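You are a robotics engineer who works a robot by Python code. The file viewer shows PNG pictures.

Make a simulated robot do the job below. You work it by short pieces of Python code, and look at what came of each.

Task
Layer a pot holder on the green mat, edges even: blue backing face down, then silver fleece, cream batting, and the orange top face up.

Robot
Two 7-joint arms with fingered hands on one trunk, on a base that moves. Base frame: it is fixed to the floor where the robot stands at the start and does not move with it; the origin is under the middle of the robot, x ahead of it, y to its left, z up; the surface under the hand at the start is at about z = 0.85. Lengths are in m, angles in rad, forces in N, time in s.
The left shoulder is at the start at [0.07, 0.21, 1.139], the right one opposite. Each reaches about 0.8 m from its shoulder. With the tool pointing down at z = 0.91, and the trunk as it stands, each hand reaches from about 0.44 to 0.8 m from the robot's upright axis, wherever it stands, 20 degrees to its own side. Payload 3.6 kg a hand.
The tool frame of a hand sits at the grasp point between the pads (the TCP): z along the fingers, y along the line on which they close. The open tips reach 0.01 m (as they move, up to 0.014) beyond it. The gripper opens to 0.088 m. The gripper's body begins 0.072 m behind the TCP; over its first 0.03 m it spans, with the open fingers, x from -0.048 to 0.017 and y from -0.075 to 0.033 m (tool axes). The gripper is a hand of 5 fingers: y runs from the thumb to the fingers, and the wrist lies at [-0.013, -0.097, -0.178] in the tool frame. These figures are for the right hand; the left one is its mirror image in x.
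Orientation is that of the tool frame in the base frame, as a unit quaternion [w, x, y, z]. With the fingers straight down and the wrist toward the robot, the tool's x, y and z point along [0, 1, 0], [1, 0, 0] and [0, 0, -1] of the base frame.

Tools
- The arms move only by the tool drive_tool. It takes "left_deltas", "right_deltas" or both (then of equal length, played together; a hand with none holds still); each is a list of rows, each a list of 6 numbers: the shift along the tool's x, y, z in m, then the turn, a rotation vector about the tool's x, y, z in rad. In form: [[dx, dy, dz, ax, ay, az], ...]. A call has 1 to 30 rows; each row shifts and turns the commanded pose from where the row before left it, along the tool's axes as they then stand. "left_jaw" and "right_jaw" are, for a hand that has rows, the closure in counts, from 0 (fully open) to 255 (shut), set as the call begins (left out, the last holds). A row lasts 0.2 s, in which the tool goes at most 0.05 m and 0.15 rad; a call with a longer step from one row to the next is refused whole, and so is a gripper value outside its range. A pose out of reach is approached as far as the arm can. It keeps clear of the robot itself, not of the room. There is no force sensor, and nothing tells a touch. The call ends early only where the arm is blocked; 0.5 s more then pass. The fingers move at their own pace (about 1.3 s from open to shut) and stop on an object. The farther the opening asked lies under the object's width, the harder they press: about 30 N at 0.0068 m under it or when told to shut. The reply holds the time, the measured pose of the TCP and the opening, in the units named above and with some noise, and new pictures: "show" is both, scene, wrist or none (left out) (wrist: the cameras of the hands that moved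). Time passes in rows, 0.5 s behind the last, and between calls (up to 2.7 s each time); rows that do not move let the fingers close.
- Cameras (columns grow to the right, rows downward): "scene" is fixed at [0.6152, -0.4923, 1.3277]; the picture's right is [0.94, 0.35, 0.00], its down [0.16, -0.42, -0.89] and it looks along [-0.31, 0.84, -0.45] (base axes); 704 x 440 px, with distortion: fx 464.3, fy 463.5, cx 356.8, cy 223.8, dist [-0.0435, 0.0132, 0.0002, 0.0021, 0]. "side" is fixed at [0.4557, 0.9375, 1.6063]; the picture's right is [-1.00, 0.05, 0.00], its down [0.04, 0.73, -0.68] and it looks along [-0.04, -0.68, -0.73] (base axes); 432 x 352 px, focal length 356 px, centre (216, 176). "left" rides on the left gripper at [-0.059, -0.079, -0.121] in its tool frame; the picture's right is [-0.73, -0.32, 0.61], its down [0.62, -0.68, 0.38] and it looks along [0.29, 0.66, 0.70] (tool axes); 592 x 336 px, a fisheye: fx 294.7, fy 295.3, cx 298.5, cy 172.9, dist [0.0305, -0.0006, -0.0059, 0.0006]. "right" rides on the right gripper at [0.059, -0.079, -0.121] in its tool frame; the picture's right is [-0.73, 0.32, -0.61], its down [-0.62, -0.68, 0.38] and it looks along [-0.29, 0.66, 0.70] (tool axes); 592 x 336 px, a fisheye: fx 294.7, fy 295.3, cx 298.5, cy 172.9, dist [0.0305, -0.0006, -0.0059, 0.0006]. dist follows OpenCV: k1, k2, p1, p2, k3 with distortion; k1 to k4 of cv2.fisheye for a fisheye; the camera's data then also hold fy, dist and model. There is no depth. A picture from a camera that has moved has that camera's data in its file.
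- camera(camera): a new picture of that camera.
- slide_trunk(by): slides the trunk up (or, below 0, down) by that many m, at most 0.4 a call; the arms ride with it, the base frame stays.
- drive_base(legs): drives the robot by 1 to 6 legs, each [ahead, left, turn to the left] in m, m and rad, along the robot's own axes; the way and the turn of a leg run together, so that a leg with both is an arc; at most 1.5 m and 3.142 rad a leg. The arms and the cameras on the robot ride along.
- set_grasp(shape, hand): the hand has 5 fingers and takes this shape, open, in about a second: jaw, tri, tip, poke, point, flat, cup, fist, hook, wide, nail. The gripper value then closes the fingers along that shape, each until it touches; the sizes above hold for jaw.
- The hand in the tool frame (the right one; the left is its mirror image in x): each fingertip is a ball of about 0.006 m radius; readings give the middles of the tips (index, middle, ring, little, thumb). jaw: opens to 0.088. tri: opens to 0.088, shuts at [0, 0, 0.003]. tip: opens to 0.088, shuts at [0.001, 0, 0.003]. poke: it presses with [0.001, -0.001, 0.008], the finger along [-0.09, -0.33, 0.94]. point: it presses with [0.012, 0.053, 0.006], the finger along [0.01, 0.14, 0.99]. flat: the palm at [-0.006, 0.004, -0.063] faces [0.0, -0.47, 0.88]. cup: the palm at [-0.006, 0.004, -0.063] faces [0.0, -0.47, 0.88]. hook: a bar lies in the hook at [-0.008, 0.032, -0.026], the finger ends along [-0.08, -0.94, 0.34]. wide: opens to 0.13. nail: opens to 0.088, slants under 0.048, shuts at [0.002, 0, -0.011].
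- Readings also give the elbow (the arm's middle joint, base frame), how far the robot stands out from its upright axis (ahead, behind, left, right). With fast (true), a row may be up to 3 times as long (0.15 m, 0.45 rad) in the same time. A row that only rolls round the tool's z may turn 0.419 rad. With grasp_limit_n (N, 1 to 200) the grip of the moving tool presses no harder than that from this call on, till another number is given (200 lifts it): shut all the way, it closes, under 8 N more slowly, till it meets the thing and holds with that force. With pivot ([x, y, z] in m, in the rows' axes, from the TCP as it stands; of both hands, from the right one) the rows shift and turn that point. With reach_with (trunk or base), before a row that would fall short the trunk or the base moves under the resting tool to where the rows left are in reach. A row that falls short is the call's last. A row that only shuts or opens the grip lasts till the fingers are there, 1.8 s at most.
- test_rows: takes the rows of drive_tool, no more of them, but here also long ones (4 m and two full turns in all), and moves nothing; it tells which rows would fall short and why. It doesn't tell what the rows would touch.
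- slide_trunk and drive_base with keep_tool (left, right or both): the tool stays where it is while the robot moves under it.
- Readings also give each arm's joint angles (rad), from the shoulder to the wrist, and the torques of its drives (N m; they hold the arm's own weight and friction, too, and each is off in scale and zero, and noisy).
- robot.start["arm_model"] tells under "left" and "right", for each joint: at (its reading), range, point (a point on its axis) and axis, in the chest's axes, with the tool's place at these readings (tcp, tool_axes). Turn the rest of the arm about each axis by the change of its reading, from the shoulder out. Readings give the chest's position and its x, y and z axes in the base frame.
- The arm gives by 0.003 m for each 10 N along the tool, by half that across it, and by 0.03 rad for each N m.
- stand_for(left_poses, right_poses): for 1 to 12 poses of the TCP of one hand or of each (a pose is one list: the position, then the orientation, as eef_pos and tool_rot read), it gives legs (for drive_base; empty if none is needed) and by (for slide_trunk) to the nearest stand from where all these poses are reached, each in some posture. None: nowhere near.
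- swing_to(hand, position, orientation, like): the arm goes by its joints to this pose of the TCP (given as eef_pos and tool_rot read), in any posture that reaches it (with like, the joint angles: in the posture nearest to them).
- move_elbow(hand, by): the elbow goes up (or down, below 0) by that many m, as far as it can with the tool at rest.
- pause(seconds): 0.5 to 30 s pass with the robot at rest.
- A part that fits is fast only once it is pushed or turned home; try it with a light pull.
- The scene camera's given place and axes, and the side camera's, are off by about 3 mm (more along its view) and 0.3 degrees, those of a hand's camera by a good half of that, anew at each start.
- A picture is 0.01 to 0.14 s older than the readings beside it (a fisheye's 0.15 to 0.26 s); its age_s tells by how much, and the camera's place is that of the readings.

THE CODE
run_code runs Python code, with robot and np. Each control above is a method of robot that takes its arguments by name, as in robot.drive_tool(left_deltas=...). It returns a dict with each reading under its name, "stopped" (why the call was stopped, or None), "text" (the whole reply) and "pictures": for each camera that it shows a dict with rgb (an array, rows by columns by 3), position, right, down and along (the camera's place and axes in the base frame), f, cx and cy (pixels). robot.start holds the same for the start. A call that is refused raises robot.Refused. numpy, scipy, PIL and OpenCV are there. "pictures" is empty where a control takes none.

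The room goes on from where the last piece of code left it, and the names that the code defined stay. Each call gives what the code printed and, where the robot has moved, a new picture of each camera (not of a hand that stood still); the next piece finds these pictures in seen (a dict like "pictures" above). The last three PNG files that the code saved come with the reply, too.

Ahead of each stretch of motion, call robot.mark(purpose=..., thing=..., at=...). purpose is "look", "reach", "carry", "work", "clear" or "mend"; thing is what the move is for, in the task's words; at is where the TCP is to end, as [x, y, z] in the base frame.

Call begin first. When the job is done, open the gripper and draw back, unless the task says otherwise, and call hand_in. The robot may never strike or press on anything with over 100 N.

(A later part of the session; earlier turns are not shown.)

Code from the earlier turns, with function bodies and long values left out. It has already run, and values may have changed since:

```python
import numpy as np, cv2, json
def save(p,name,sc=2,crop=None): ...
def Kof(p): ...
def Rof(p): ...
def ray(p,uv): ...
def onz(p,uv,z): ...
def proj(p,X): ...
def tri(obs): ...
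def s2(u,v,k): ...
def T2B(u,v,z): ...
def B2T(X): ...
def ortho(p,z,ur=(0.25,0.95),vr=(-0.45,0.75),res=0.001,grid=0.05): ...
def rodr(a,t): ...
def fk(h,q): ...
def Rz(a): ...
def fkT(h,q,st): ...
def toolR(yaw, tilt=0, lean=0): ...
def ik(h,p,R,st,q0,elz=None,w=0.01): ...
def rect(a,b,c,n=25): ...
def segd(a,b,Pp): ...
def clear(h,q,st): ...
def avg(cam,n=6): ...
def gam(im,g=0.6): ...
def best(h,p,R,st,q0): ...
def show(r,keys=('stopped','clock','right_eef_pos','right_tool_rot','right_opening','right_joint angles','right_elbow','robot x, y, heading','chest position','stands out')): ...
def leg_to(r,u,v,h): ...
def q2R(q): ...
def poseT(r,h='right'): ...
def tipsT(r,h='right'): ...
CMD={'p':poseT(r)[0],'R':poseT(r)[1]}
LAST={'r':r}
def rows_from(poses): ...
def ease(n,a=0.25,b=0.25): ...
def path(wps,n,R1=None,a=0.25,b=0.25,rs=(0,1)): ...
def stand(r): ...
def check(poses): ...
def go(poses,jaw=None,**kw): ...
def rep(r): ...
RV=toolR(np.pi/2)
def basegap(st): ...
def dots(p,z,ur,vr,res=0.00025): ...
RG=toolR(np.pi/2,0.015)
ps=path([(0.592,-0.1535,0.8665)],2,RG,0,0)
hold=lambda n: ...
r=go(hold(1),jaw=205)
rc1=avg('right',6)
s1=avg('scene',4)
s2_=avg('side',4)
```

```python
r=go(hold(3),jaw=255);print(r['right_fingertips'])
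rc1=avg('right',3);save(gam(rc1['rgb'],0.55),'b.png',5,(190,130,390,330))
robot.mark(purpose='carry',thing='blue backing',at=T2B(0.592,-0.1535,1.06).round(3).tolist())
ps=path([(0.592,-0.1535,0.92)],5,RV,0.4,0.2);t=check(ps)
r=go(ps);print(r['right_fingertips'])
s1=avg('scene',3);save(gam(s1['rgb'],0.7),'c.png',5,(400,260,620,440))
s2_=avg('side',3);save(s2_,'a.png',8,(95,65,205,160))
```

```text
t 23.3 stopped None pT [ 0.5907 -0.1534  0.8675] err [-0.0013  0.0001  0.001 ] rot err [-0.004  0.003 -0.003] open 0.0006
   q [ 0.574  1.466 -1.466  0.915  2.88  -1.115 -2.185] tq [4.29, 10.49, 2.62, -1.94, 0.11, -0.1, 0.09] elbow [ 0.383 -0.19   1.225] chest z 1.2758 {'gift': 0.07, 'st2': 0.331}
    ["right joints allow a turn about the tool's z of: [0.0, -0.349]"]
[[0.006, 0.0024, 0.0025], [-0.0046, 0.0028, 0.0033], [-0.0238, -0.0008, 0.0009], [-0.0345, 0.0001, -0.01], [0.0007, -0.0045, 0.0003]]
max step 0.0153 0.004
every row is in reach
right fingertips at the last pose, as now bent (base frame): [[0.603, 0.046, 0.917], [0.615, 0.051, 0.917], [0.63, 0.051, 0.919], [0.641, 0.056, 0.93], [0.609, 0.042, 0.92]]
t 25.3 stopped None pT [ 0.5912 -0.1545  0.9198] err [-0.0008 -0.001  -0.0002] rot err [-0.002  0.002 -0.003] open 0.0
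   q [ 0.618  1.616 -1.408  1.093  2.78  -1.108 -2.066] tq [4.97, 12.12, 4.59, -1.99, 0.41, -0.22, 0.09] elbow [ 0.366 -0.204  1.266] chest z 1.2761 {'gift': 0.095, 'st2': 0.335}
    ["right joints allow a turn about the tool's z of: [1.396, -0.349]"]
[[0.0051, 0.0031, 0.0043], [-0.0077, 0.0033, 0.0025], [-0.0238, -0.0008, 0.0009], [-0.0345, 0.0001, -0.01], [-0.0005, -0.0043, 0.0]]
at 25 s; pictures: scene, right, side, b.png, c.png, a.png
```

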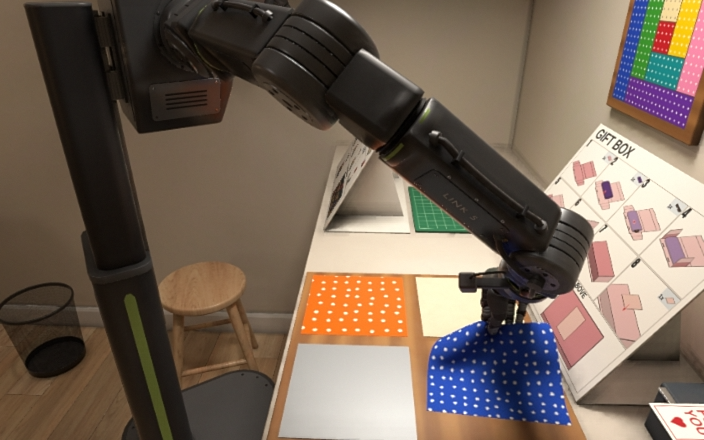

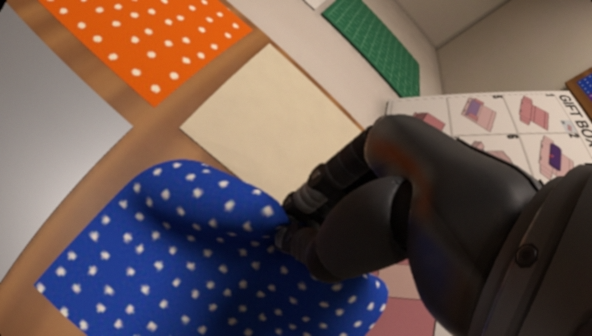

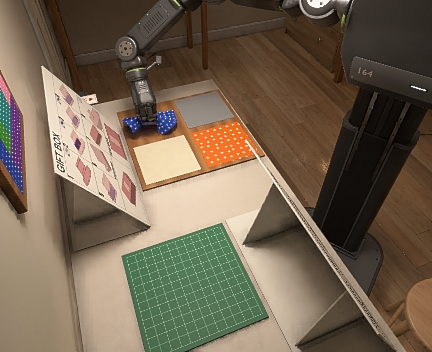

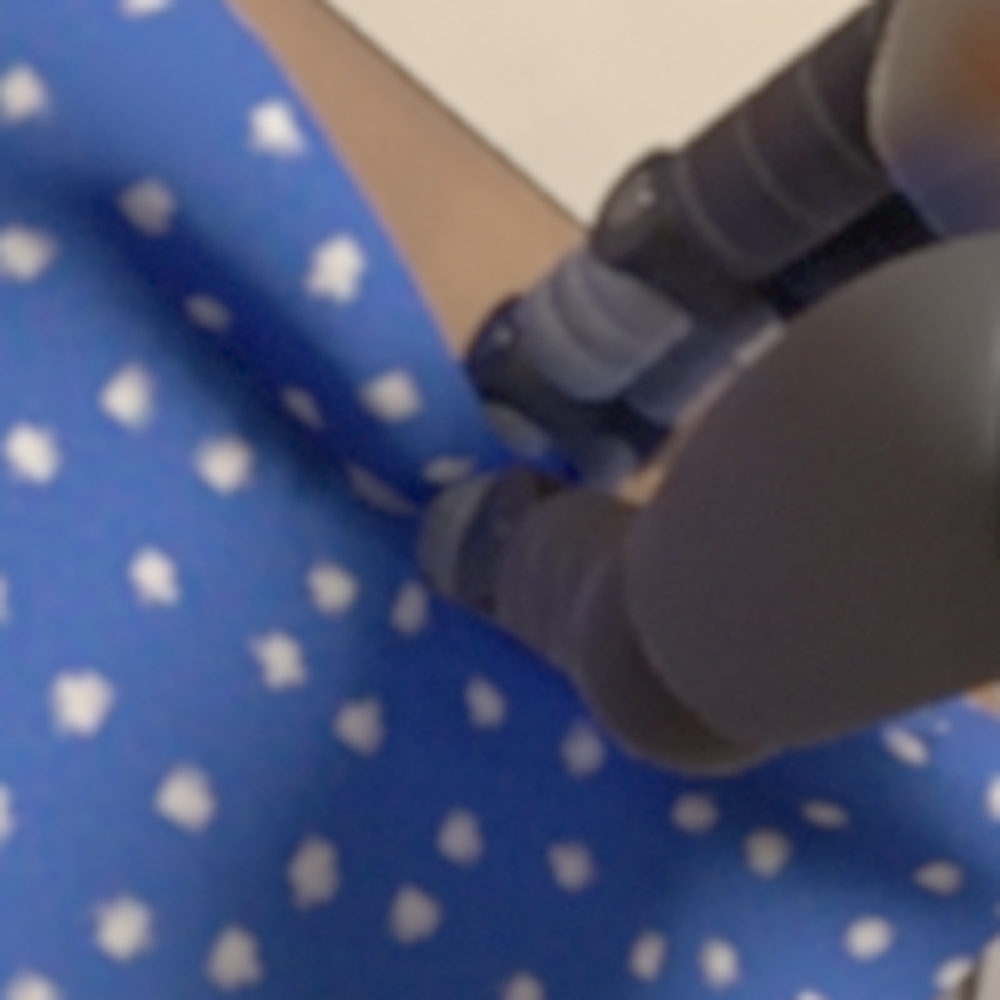

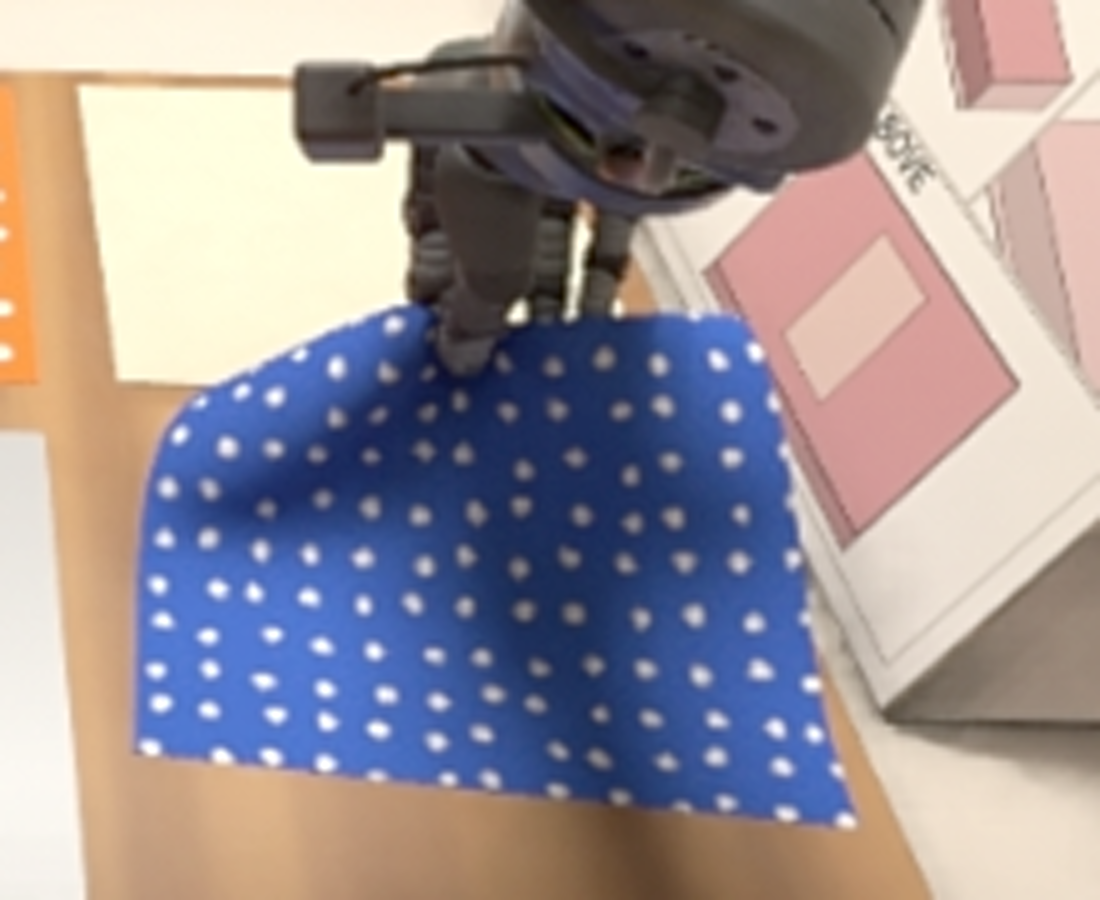

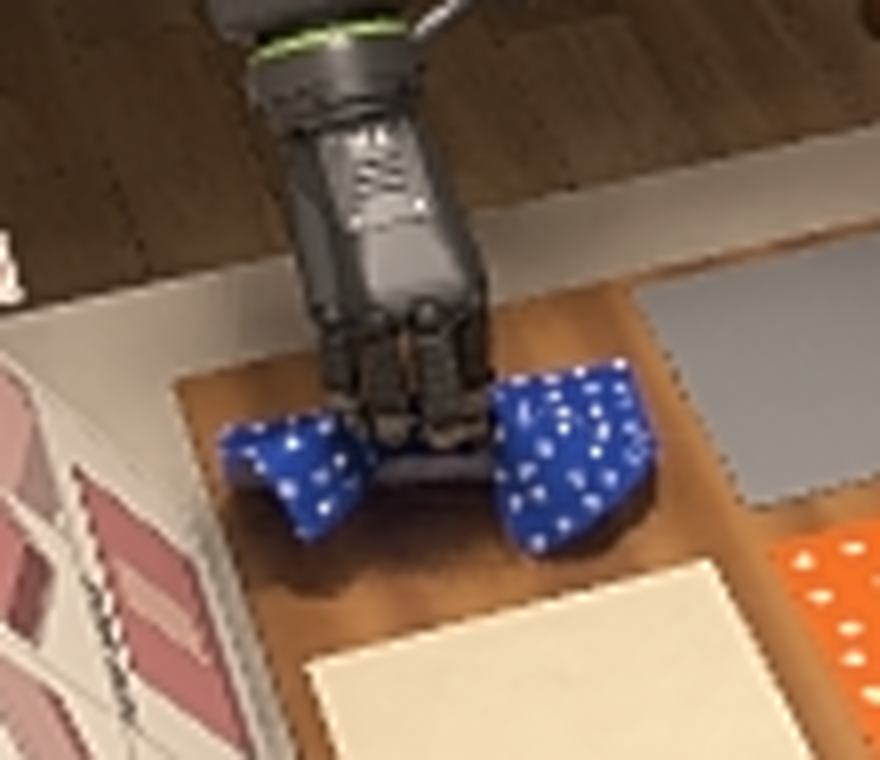

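```python
def sim(poses,every=3):
    r=LAST['r'];q=np.array(r['right_joint angles']);st=stand(r);o=[]
    for i,(p,R) in enumerate(poses):
        if i%every==every-1 or i==len(poses)-1:
            q,e,mg,pts=best('right',p,R,st,q);c=clear('right',q,st)
            o.append('%s e%.3f m%.2f g%.2f s%.2f'%(p.round(2),e,mg,c['gift'],c['st2']))
    print('\n'.join(o))
robot.mark(purpose='carry',thing='blue backing',at=T2B(0.651,0.31,0.87).round(3).tolist())
ps=path([(0.592,-0.15,0.99),(0.594,-0.09,1.045),(0.60,0.03,1.055),(0.615,0.18,1.055)],18,RV,0.3,0.35);sim(ps);t=check(ps)
if 'every row is in reach' in t['text']:
    r=go(ps)
    s1=avg('scene',1);save(gam(s1['rgb'],0.7),'c.png',5,(370,110,590,300))
    s2_=avg('side',1);save(s2_,'a.png',7,(85,90,235,230))
```

```text
[ 0.59 -0.15  0.95] e0.000 m0.25 g0.10 s0.34
[ 0.59 -0.12  1.03] e0.000 m0.22 g0.14 s0.34
[ 0.6  -0.02  1.05] e0.000 m0.37 g0.15 s0.27
[0.6  0.08 1.06] e0.000 m0.35 g0.14 s0.19
[0.61 0.16 1.06] e0.000 m0.37 g0.14 s0.14
[0.62 0.18 1.06] e0.000 m0.39 g0.14 s0.14
max step 0.0351 0.0
every row is in reach
right fingertips at the last pose, as now bent (base frame): [[0.517, 0.369, 1.052], [0.529, 0.373, 1.053], [0.544, 0.374, 1.055], [0.555, 0.379, 1.066], [0.524, 0.364, 1.056]]
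t 29.3 stopped None pT [0.6146 0.1809 1.0552] err [-0.0004  0.0009  0.0002] rot err [-0.002  0.002 -0.003] open 0.0
   q [ 0.738  1.194 -0.637  1.667  1.712 -1.216 -0.7  ] tq [11.91, 6.62, 7.18, 0.55, 0.21, 0.31, 0.13] elbow [ 0.428 -0.13   1.2  ] chest z 1.2759 {'gift': 0.141, 'st2': 0.134}
    ["right joints allow a turn about the tool's z of: [1.396, -0.524]"]
at 30 s; pictures: scene, right, side, c.png, a.png
```

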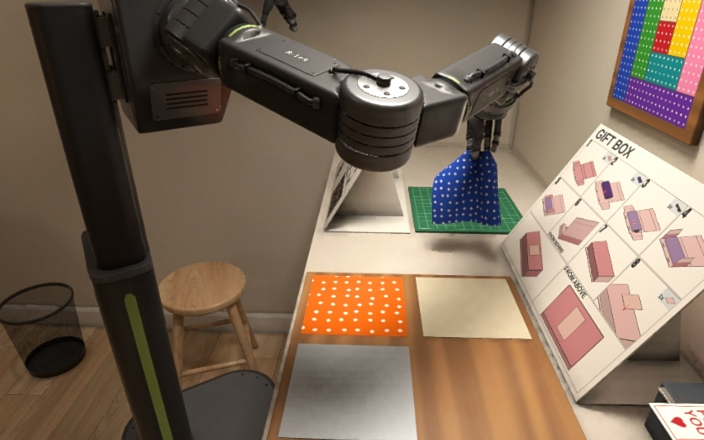

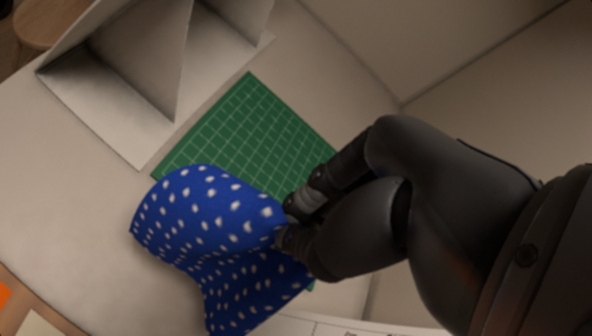

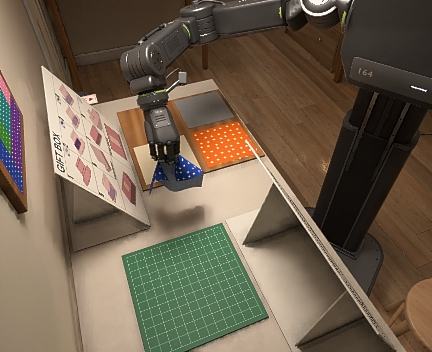

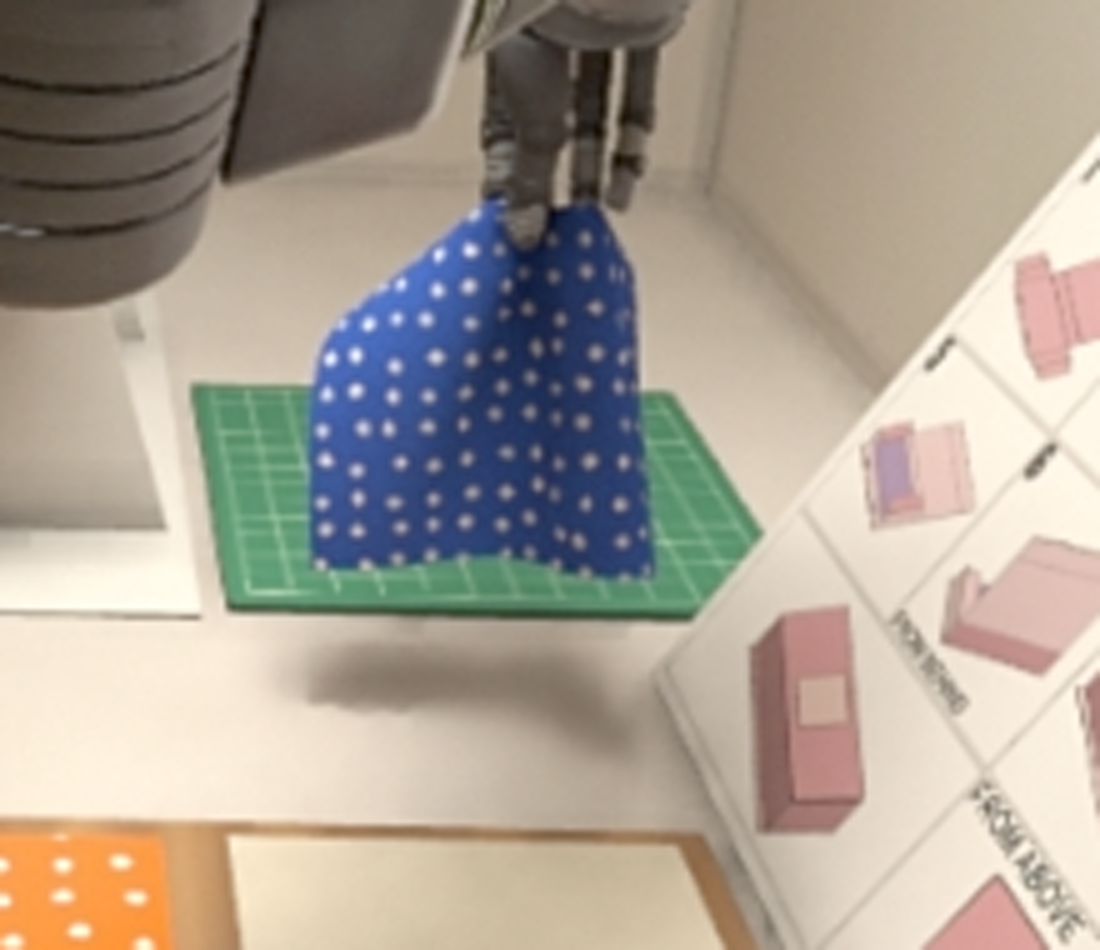

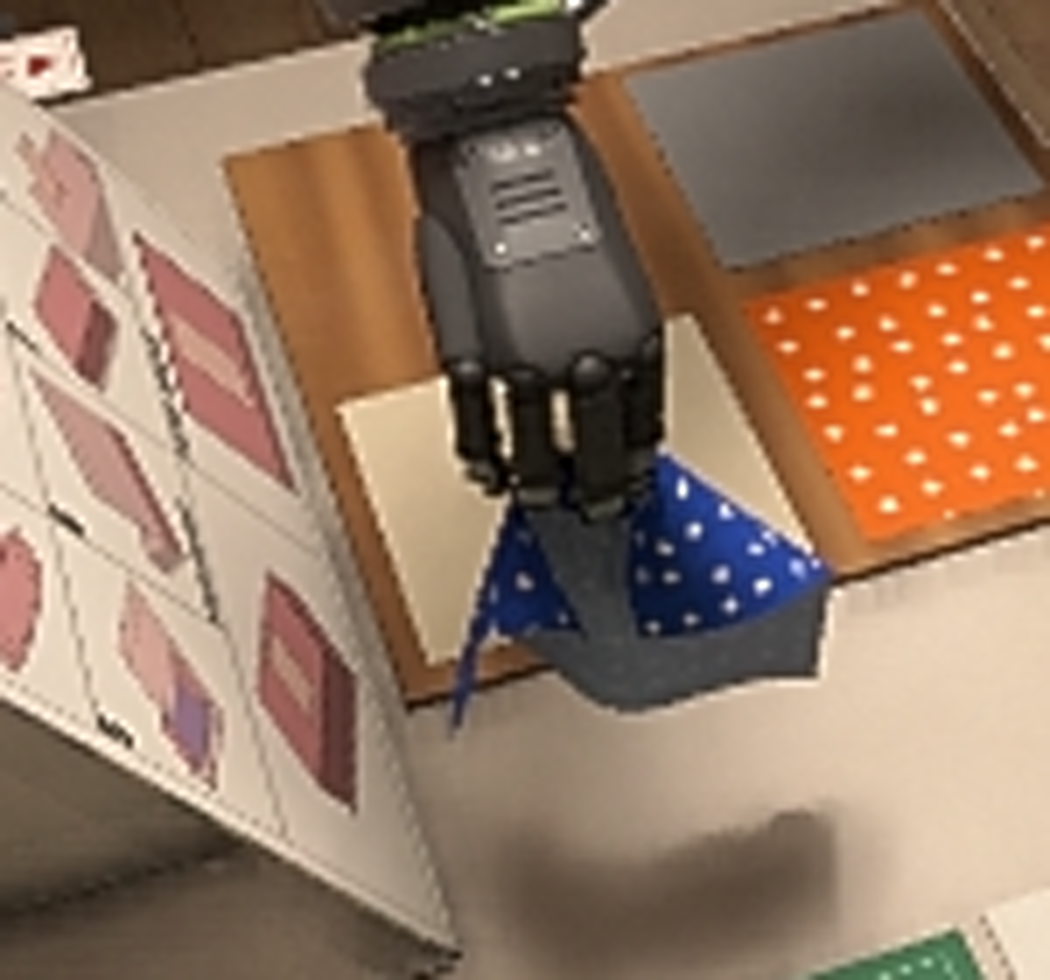

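```python
s1=avg('scene',4);s2_=avg('side',4);w=avg('right',4)
save(gam(s1['rgb'],0.7),'c.png',9,(415,135,525,240))
save(gam(s2_['rgb'],0.7),'a.png',12,(135,140,215,210))
save(gam(w['rgb'],0.6),'b.png',4,(110,130,360,336))
print('near bottom',B2T(tri([(s1,(433,223.4)),(s2_,(201.4,186.7))])[0]))
for nm,uv in dict(farbottom=(149.7,195),wingN=(176,181),wingF=(168,180),mid=(175,191.5)).items():
    print(nm,[B2T(onz(s2_,uv,z))[0].round(3).tolist() for z in(0.9,0.93,0.96,0.99)])
```

```text
near bottom [0.5467 0.1689 0.9148]
farbottom [[0.673, 0.134, 0.9], [0.675, 0.16, 0.93], [0.678, 0.186, 0.96], [0.68, 0.212, 0.99]]
wingN [[0.595, 0.113, 0.9], [0.601, 0.14, 0.93], [0.607, 0.166, 0.96], [0.613, 0.193, 0.99]]
wingF [[0.614, 0.102, 0.9], [0.619, 0.129, 0.93], [0.624, 0.156, 0.96], [0.629, 0.183, 0.99]]
mid [[0.609, 0.147, 0.9], [0.614, 0.172, 0.93], [0.619, 0.198, 0.96], [0.624, 0.223, 0.99]]
at 30 s; pictures: c.png, a.png, b.png
```

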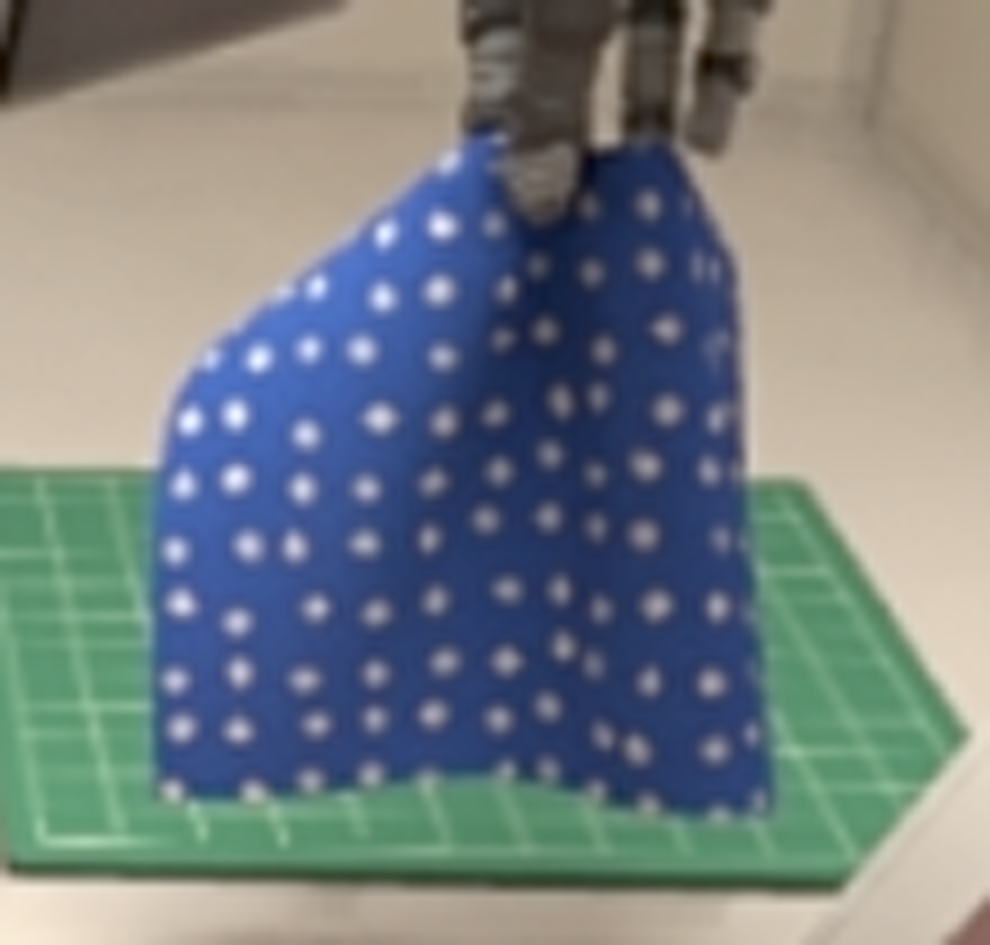

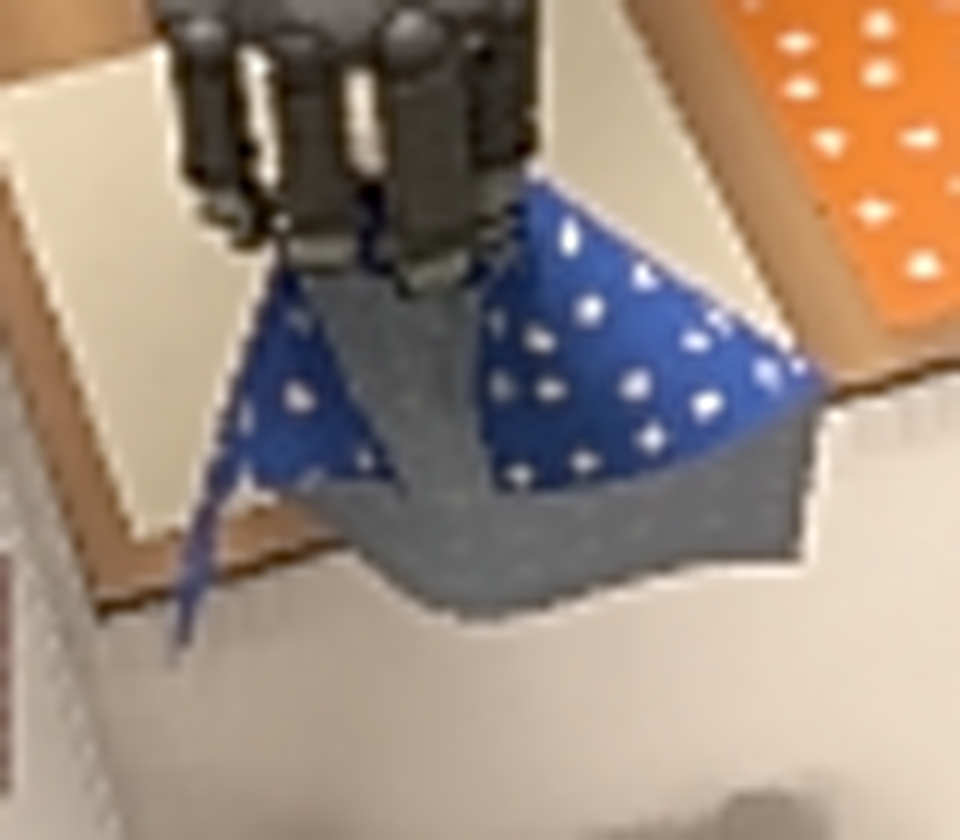

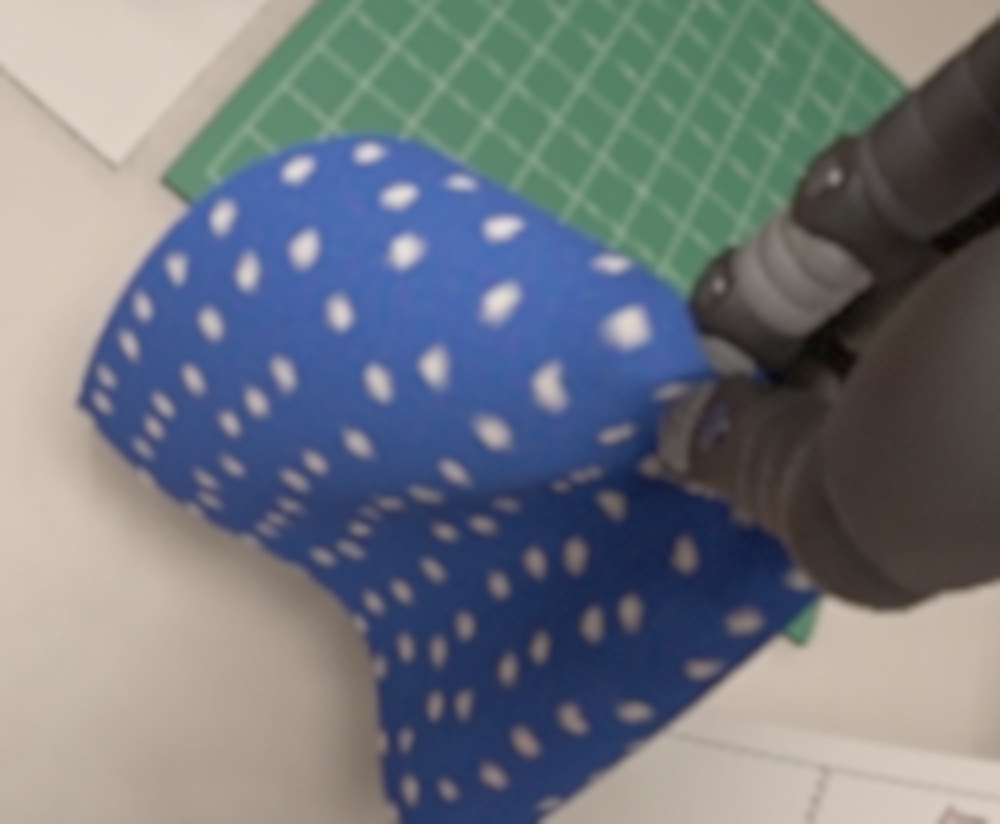

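```python
RT30=toolR(np.pi/2,np.radians(30))
ps=path([(0.64,0.27,1.055),(0.651,0.38,1.05),(0.651,0.505,1.025)],14,RT30,0.3,0.4);sim(ps,2);t=check(ps)
q=np.array(LAST['r']['right_joint angles'])
for v,z in[(0.505,1.025),(0.47,0.99),(0.43,0.955),(0.39,0.92),(0.35,0.89),(0.32,0.872)]:
    for tl in(30,15,0):
        q,e,mg,pts=best('right',np.array([0.651,v,z]),toolR(np.pi/2,np.radians(tl)),stand(LAST['r']),q);print(v,z,tl,round(e,3),round(mg,2),pts[3].round(2),pts[5].round(2),clear('right',q,stand(LAST['r'])))
```

```text
[0.62 0.2  1.06] e0.000 m0.37 g0.13 s0.13
[0.64 0.25 1.06] e0.000 m0.41 g0.12 s0.12
[0.65 0.32 1.05] e0.000 m0.49 g0.14 s0.10
[0.65 0.39 1.05] e0.000 m0.57 g0.14 s0.09
[0.65 0.45 1.04] e0.000 m0.64 g0.14 s0.07
[0.65 0.49 1.03] e0.000 m0.64 g0.15 s0.04
[0.65 0.5  1.02] e0.000 m0.63 g0.16 s0.02
max step 0.0365 0.058
every row is in reach
right fingertips at the last pose, as now bent (base frame): [[0.445, 0.689, 1.024], [0.457, 0.693, 1.025], [0.473, 0.694, 1.025], [0.486, 0.693, 1.035], [0.452, 0.683, 1.024]]
0.505 1.025 30 0.0 0.53 [0.44 0.14 1.15] [0.66 0.33 1.13] {'gift': np.float64(0.156), 'st2': np.float64(0.004)}
0.505 1.025 15 0.0 0.44 [0.44 0.17 1.19] [0.66 0.37 1.17] {'gift': np.float64(0.193), 'st2': np.float64(0.006)}
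0.505 1.025 0 0.007 0.16 [0.42 0.22 1.24] [0.65 0.4  1.2 ] {'gift': np.float64(0.235), 'st2': np.float64(0.034)}
0.47 0.99 30 0.0 0.55 [0.44 0.11 1.13] [0.66 0.3  1.1 ] {'gift': np.float64(0.121), 'st2': np.float64(0.033)}
0.47 0.99 15 0.0 0.47 [0.45 0.13 1.16] [0.66 0.33 1.14] {'gift': np.float64(0.157), 'st2': np.float64(0.019)}
0.47 0.99 0 0.0 0.35 [0.44 0.19 1.21] [0.66 0.37 1.17] {'gift': np.float64(0.197), 'st2': np.float64(0.017)}
0.43 0.955 30 0.0 0.58 [0.44 0.08 1.11] [0.66 0.26 1.06] {'gift': np.float64(0.086), 'st2': np.float64(0.071)}
0.43 0.955 15 0.0 0.55 [0.45 0.09 1.14] [0.66 0.29 1.1 ] {'gift': np.float64(0.12), 'st2': np.float64(0.053)}
0.43 0.955 0 0.0 0.41 [0.46 0.13 1.18] [0.66 0.33 1.13] {'gift': np.float64(0.157), 'st2': np.float64(0.028)}
0.39 0.92 30 0.0 0.53 [0.43 0.06 1.1 ] [0.66 0.22 1.03] {'gift': np.float64(0.057), 'st2': np.float64(0.097)}
0.39 0.92 15 0.0 0.53 [0.45 0.06 1.12] [0.66 0.25 1.07] {'gift': np.float64(0.086), 'st2': np.float64(0.08)}
0.39 0.92 0 0.0 0.42 [0.46 0.09 1.15] [0.66 0.29 1.1 ] {'gift': np.float64(0.12), 'st2': np.float64(0.051)}
0.35 0.89 30 0.0 0.46 [0.42 0.04 1.08] [0.66 0.18 1.  ] {'gift': np.float64(0.041), 'st2': np.float64(0.119)}
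0.35 0.89 15 0.0 0.49 [0.43 0.04 1.1 ] [0.66 0.21 1.04] {'gift': np.float64(0.062), 'st2': np.float64(0.107)}
0.35 0.89 0 0.0 0.41 [0.45 0.06 1.12] [0.66 0.25 1.07] {'gift': np.float64(0.088), 'st2': np.float64(0.078)}
0.32 0.872 30 0.0 0.4 [0.41 0.03 1.07] [0.66 0.15 0.98] {'gift': np.float64(0.03), 'st2': np.float64(0.135)}
0.32 0.872 15 0.0 0.46 [0.43 0.03 1.09] [0.66 0.18 1.02] {'gift': np.float64(0.049), 'st2': np.float64(0.127)}
0.32 0.872 0 0.0 0.4 [0.44 0.04 1.11] [0.66 0.22 1.05] {'gift': np.float64(0.07), 'st2': np.float64(0.099)}
at 30 s; pictures: scene, side
```

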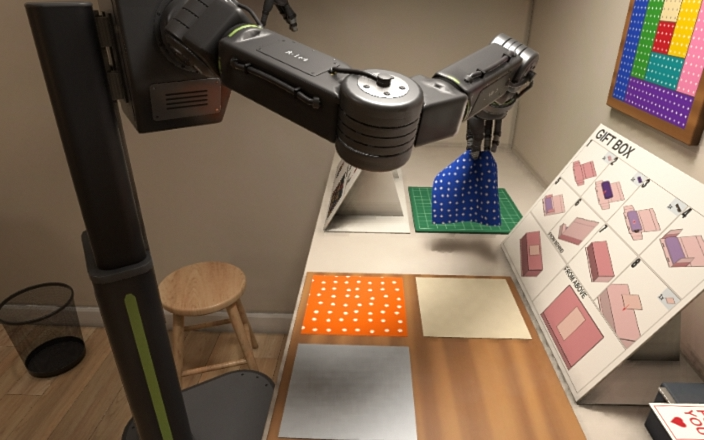

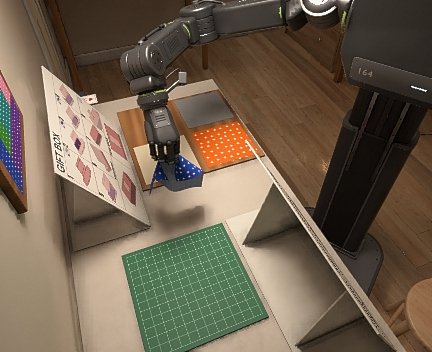

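```python
ps=path([(0.64,0.27,1.055),(0.653,0.37,1.05),(0.653,0.465,1.025)],13,RT30,0.3,0.4);t=check(ps)
r=go(ps)
def looks(n=3,sc_crop=(390,100,560,260),sd_crop=(105,150,285,352),w=True):
    global s1,s2_,wc
    robot.camera(camera='scene');robot.camera(camera='right')
    s1=avg('scene',n);s2_=avg('side',n);wc=avg('right',n)
    save(gam(s1['rgb'],0.8),'c.png',6,sc_crop);save(gam(s2_['rgb'],0.8),'a.png',5,sd_crop)
    if w: save(gam(wc['rgb'],0.65),'b.png',3,(60,0,420,336))
looks()
```

```text
max step 0.0347 0.062
every row is in reach
right fingertips at the last pose, as now bent (base frame): [[0.46, 0.652, 1.024], [0.472, 0.656, 1.025], [0.488, 0.656, 1.025], [0.501, 0.656, 1.035], [0.467, 0.646, 1.024]]
t 32.6 stopped None pT [0.6496 0.4642 1.0275] err [-0.0034 -0.0008  0.0025] rot err [ 0.002  0.005 -0.001] open 0.0
   q [ 0.937  0.417 -0.641  0.97   1.682 -0.895 -1.054] tq [18.76, 1.35, 4.64, 2.47, 0.53, 0.28, 0.08] elbow [0.447 0.09  1.124] chest z 1.2745 {'gift': 0.135, 'st2': 0.051}
    ["right joints allow a turn about the tool's z of: [0.349, -0.349]"]
at 34 s; pictures: scene, right, side, c.png, a.png, b.png
```

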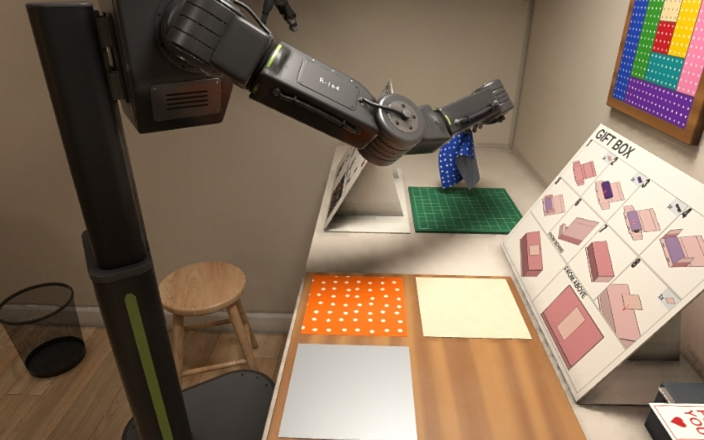

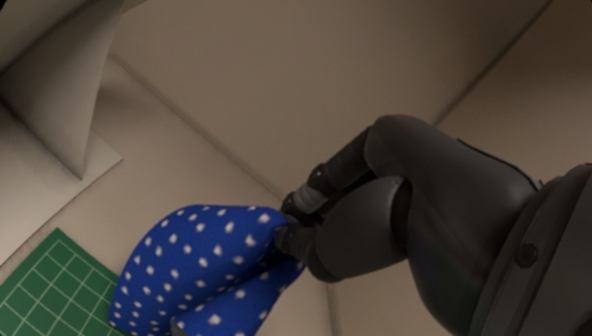

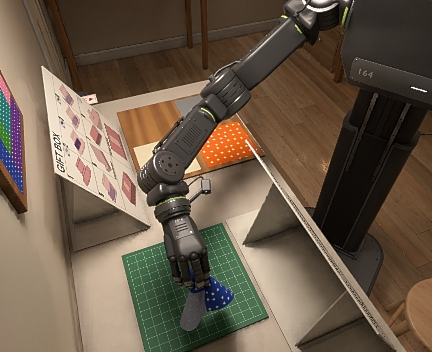

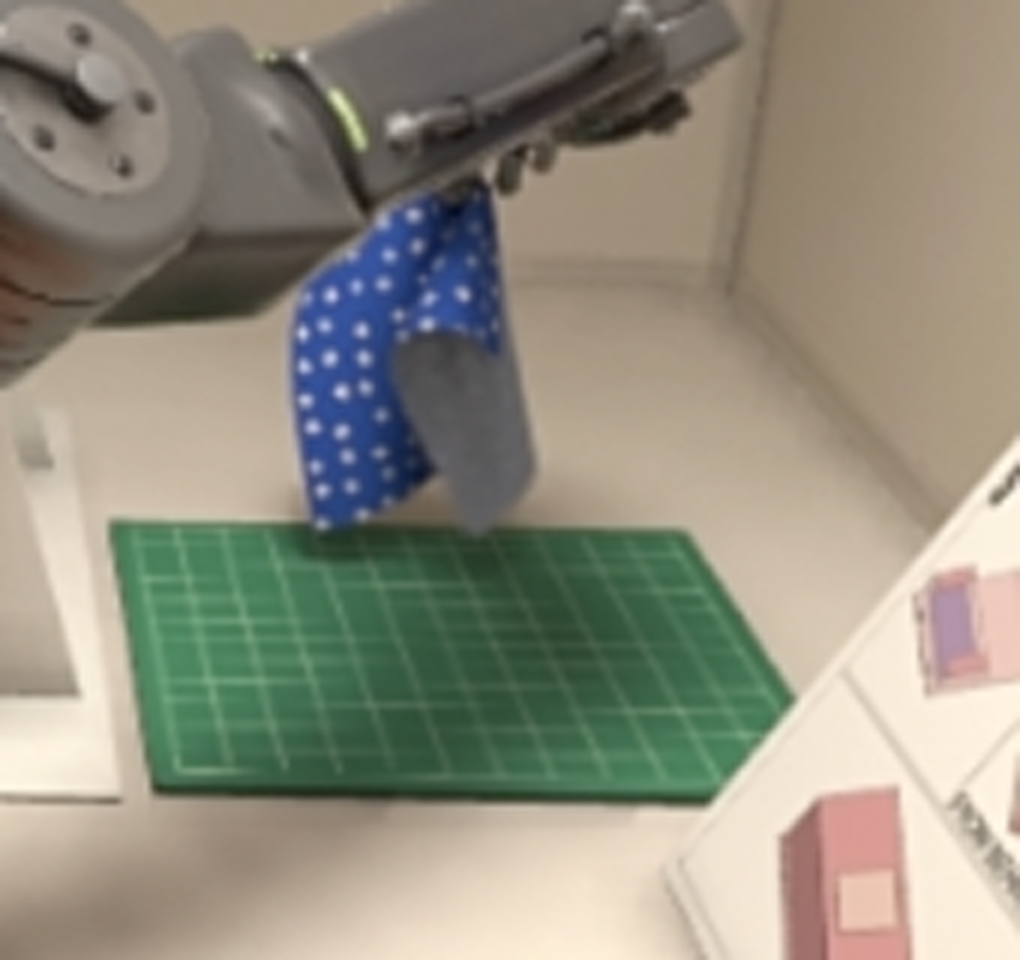

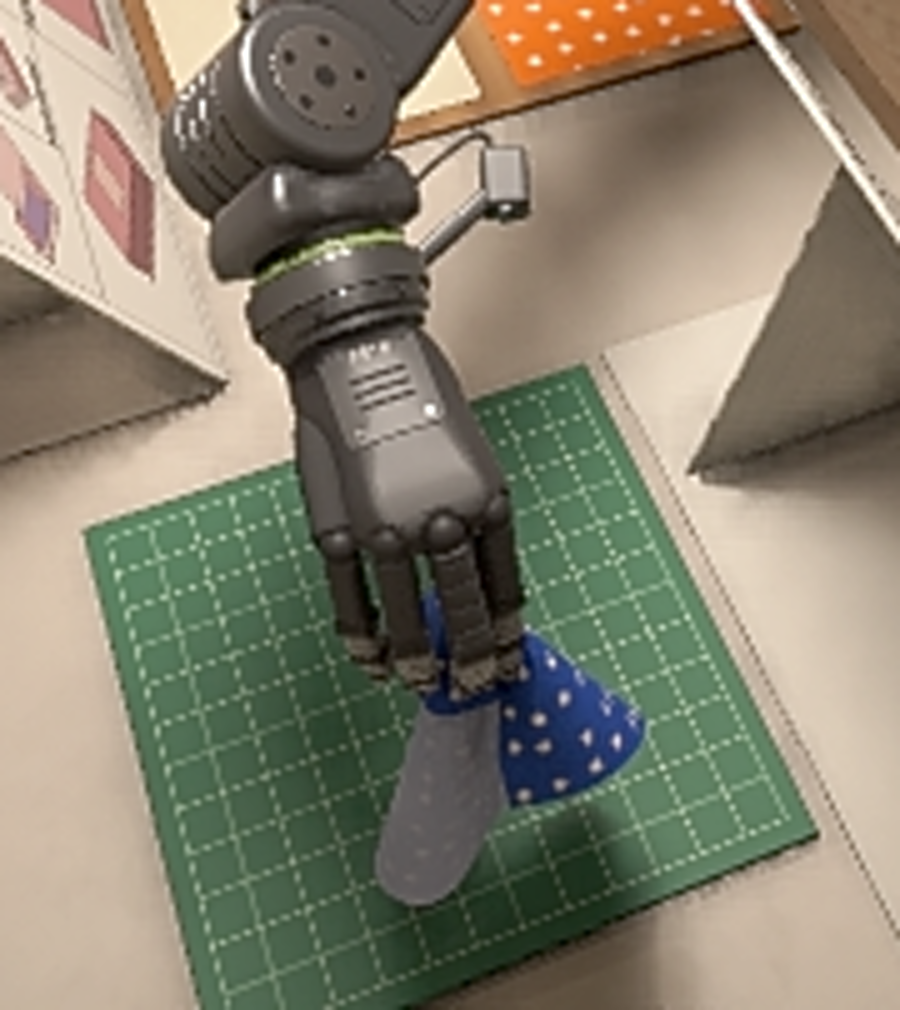

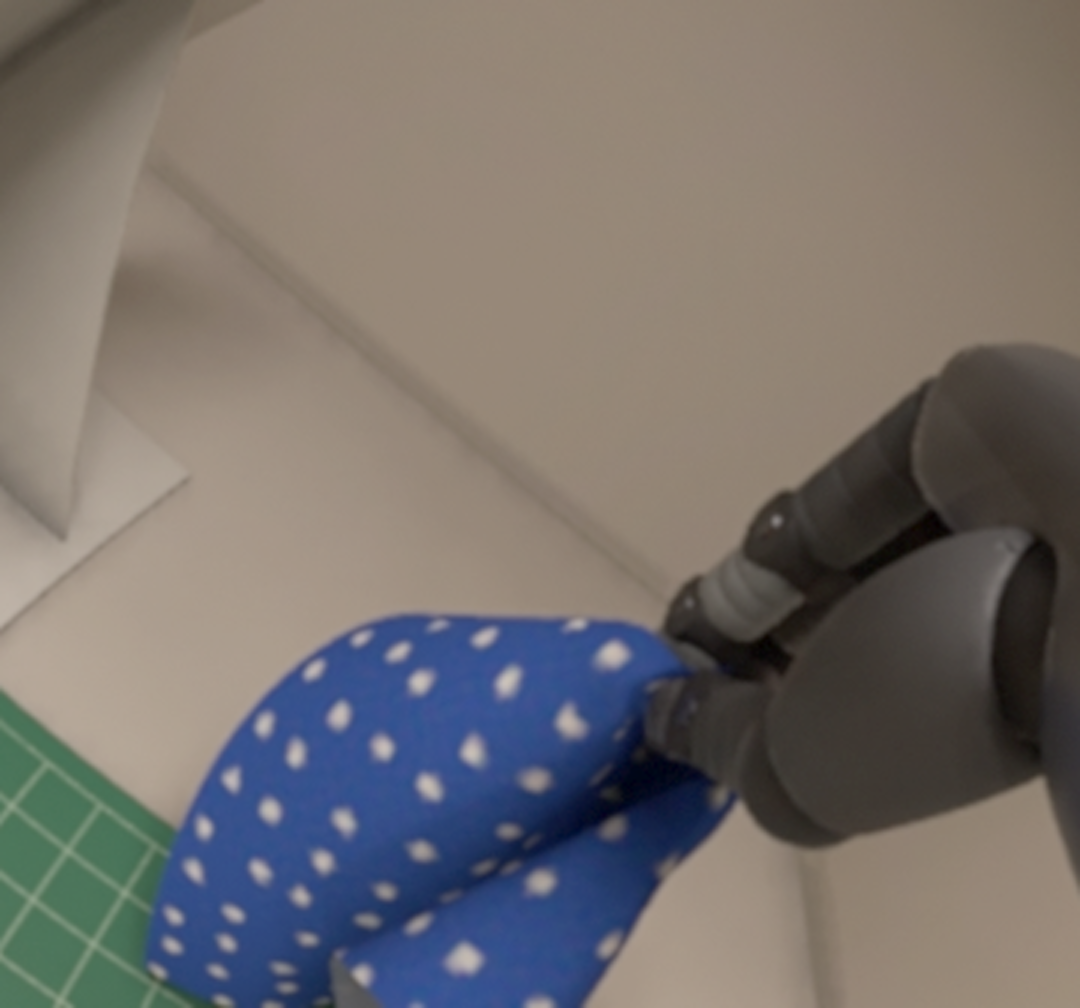

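```python
robot.mark(purpose='mend',thing='blue backing',at=T2B(0.653,0.455,1.03).round(3).tolist())
ps=path([(0.653,0.452,1.03)],7,toolR(np.pi/2,np.radians(-4)),0.3,0.3);sim(ps,2);t=check(ps)
if 'every row is in reach' in t['text']:
    r=go(ps);looks()
```

```text
[0.65 0.46 1.03] e0.000 m0.47 g0.14 s0.04
[0.65 0.46 1.03] e0.000 m0.39 g0.18 s0.04
[0.65 0.45 1.03] e0.000 m0.37 g0.20 s0.06
[0.65 0.45 1.03] e0.000 m0.39 g0.21 s0.07
max step 0.0028 0.121
every row is in reach
right fingertips at the last pose, as now bent (base frame): [[0.465, 0.638, 1.027], [0.477, 0.642, 1.028], [0.492, 0.644, 1.03], [0.503, 0.649, 1.041], [0.472, 0.635, 1.031]]
t 36.3 stopped None pT [0.6501 0.4524 1.0331] err [-0.0029  0.0004  0.0031] rot err [-0.003  0.001  0.003] open 0.0
   q [ 1.269  0.297 -0.956  0.731  1.353 -1.222 -0.703] tq [21.04, -0.21, 4.05, 1.89, 0.25, 0.23, 0.11] elbow [0.466 0.15  1.202] chest z 1.2745 {'gift': 0.207, 'st2': 0.04}
    ["right joints allow a turn about the tool's z of: [2.094, -0.175]"]
at 37 s; pictures: scene, right, side, c.png, a.png, b.png
```

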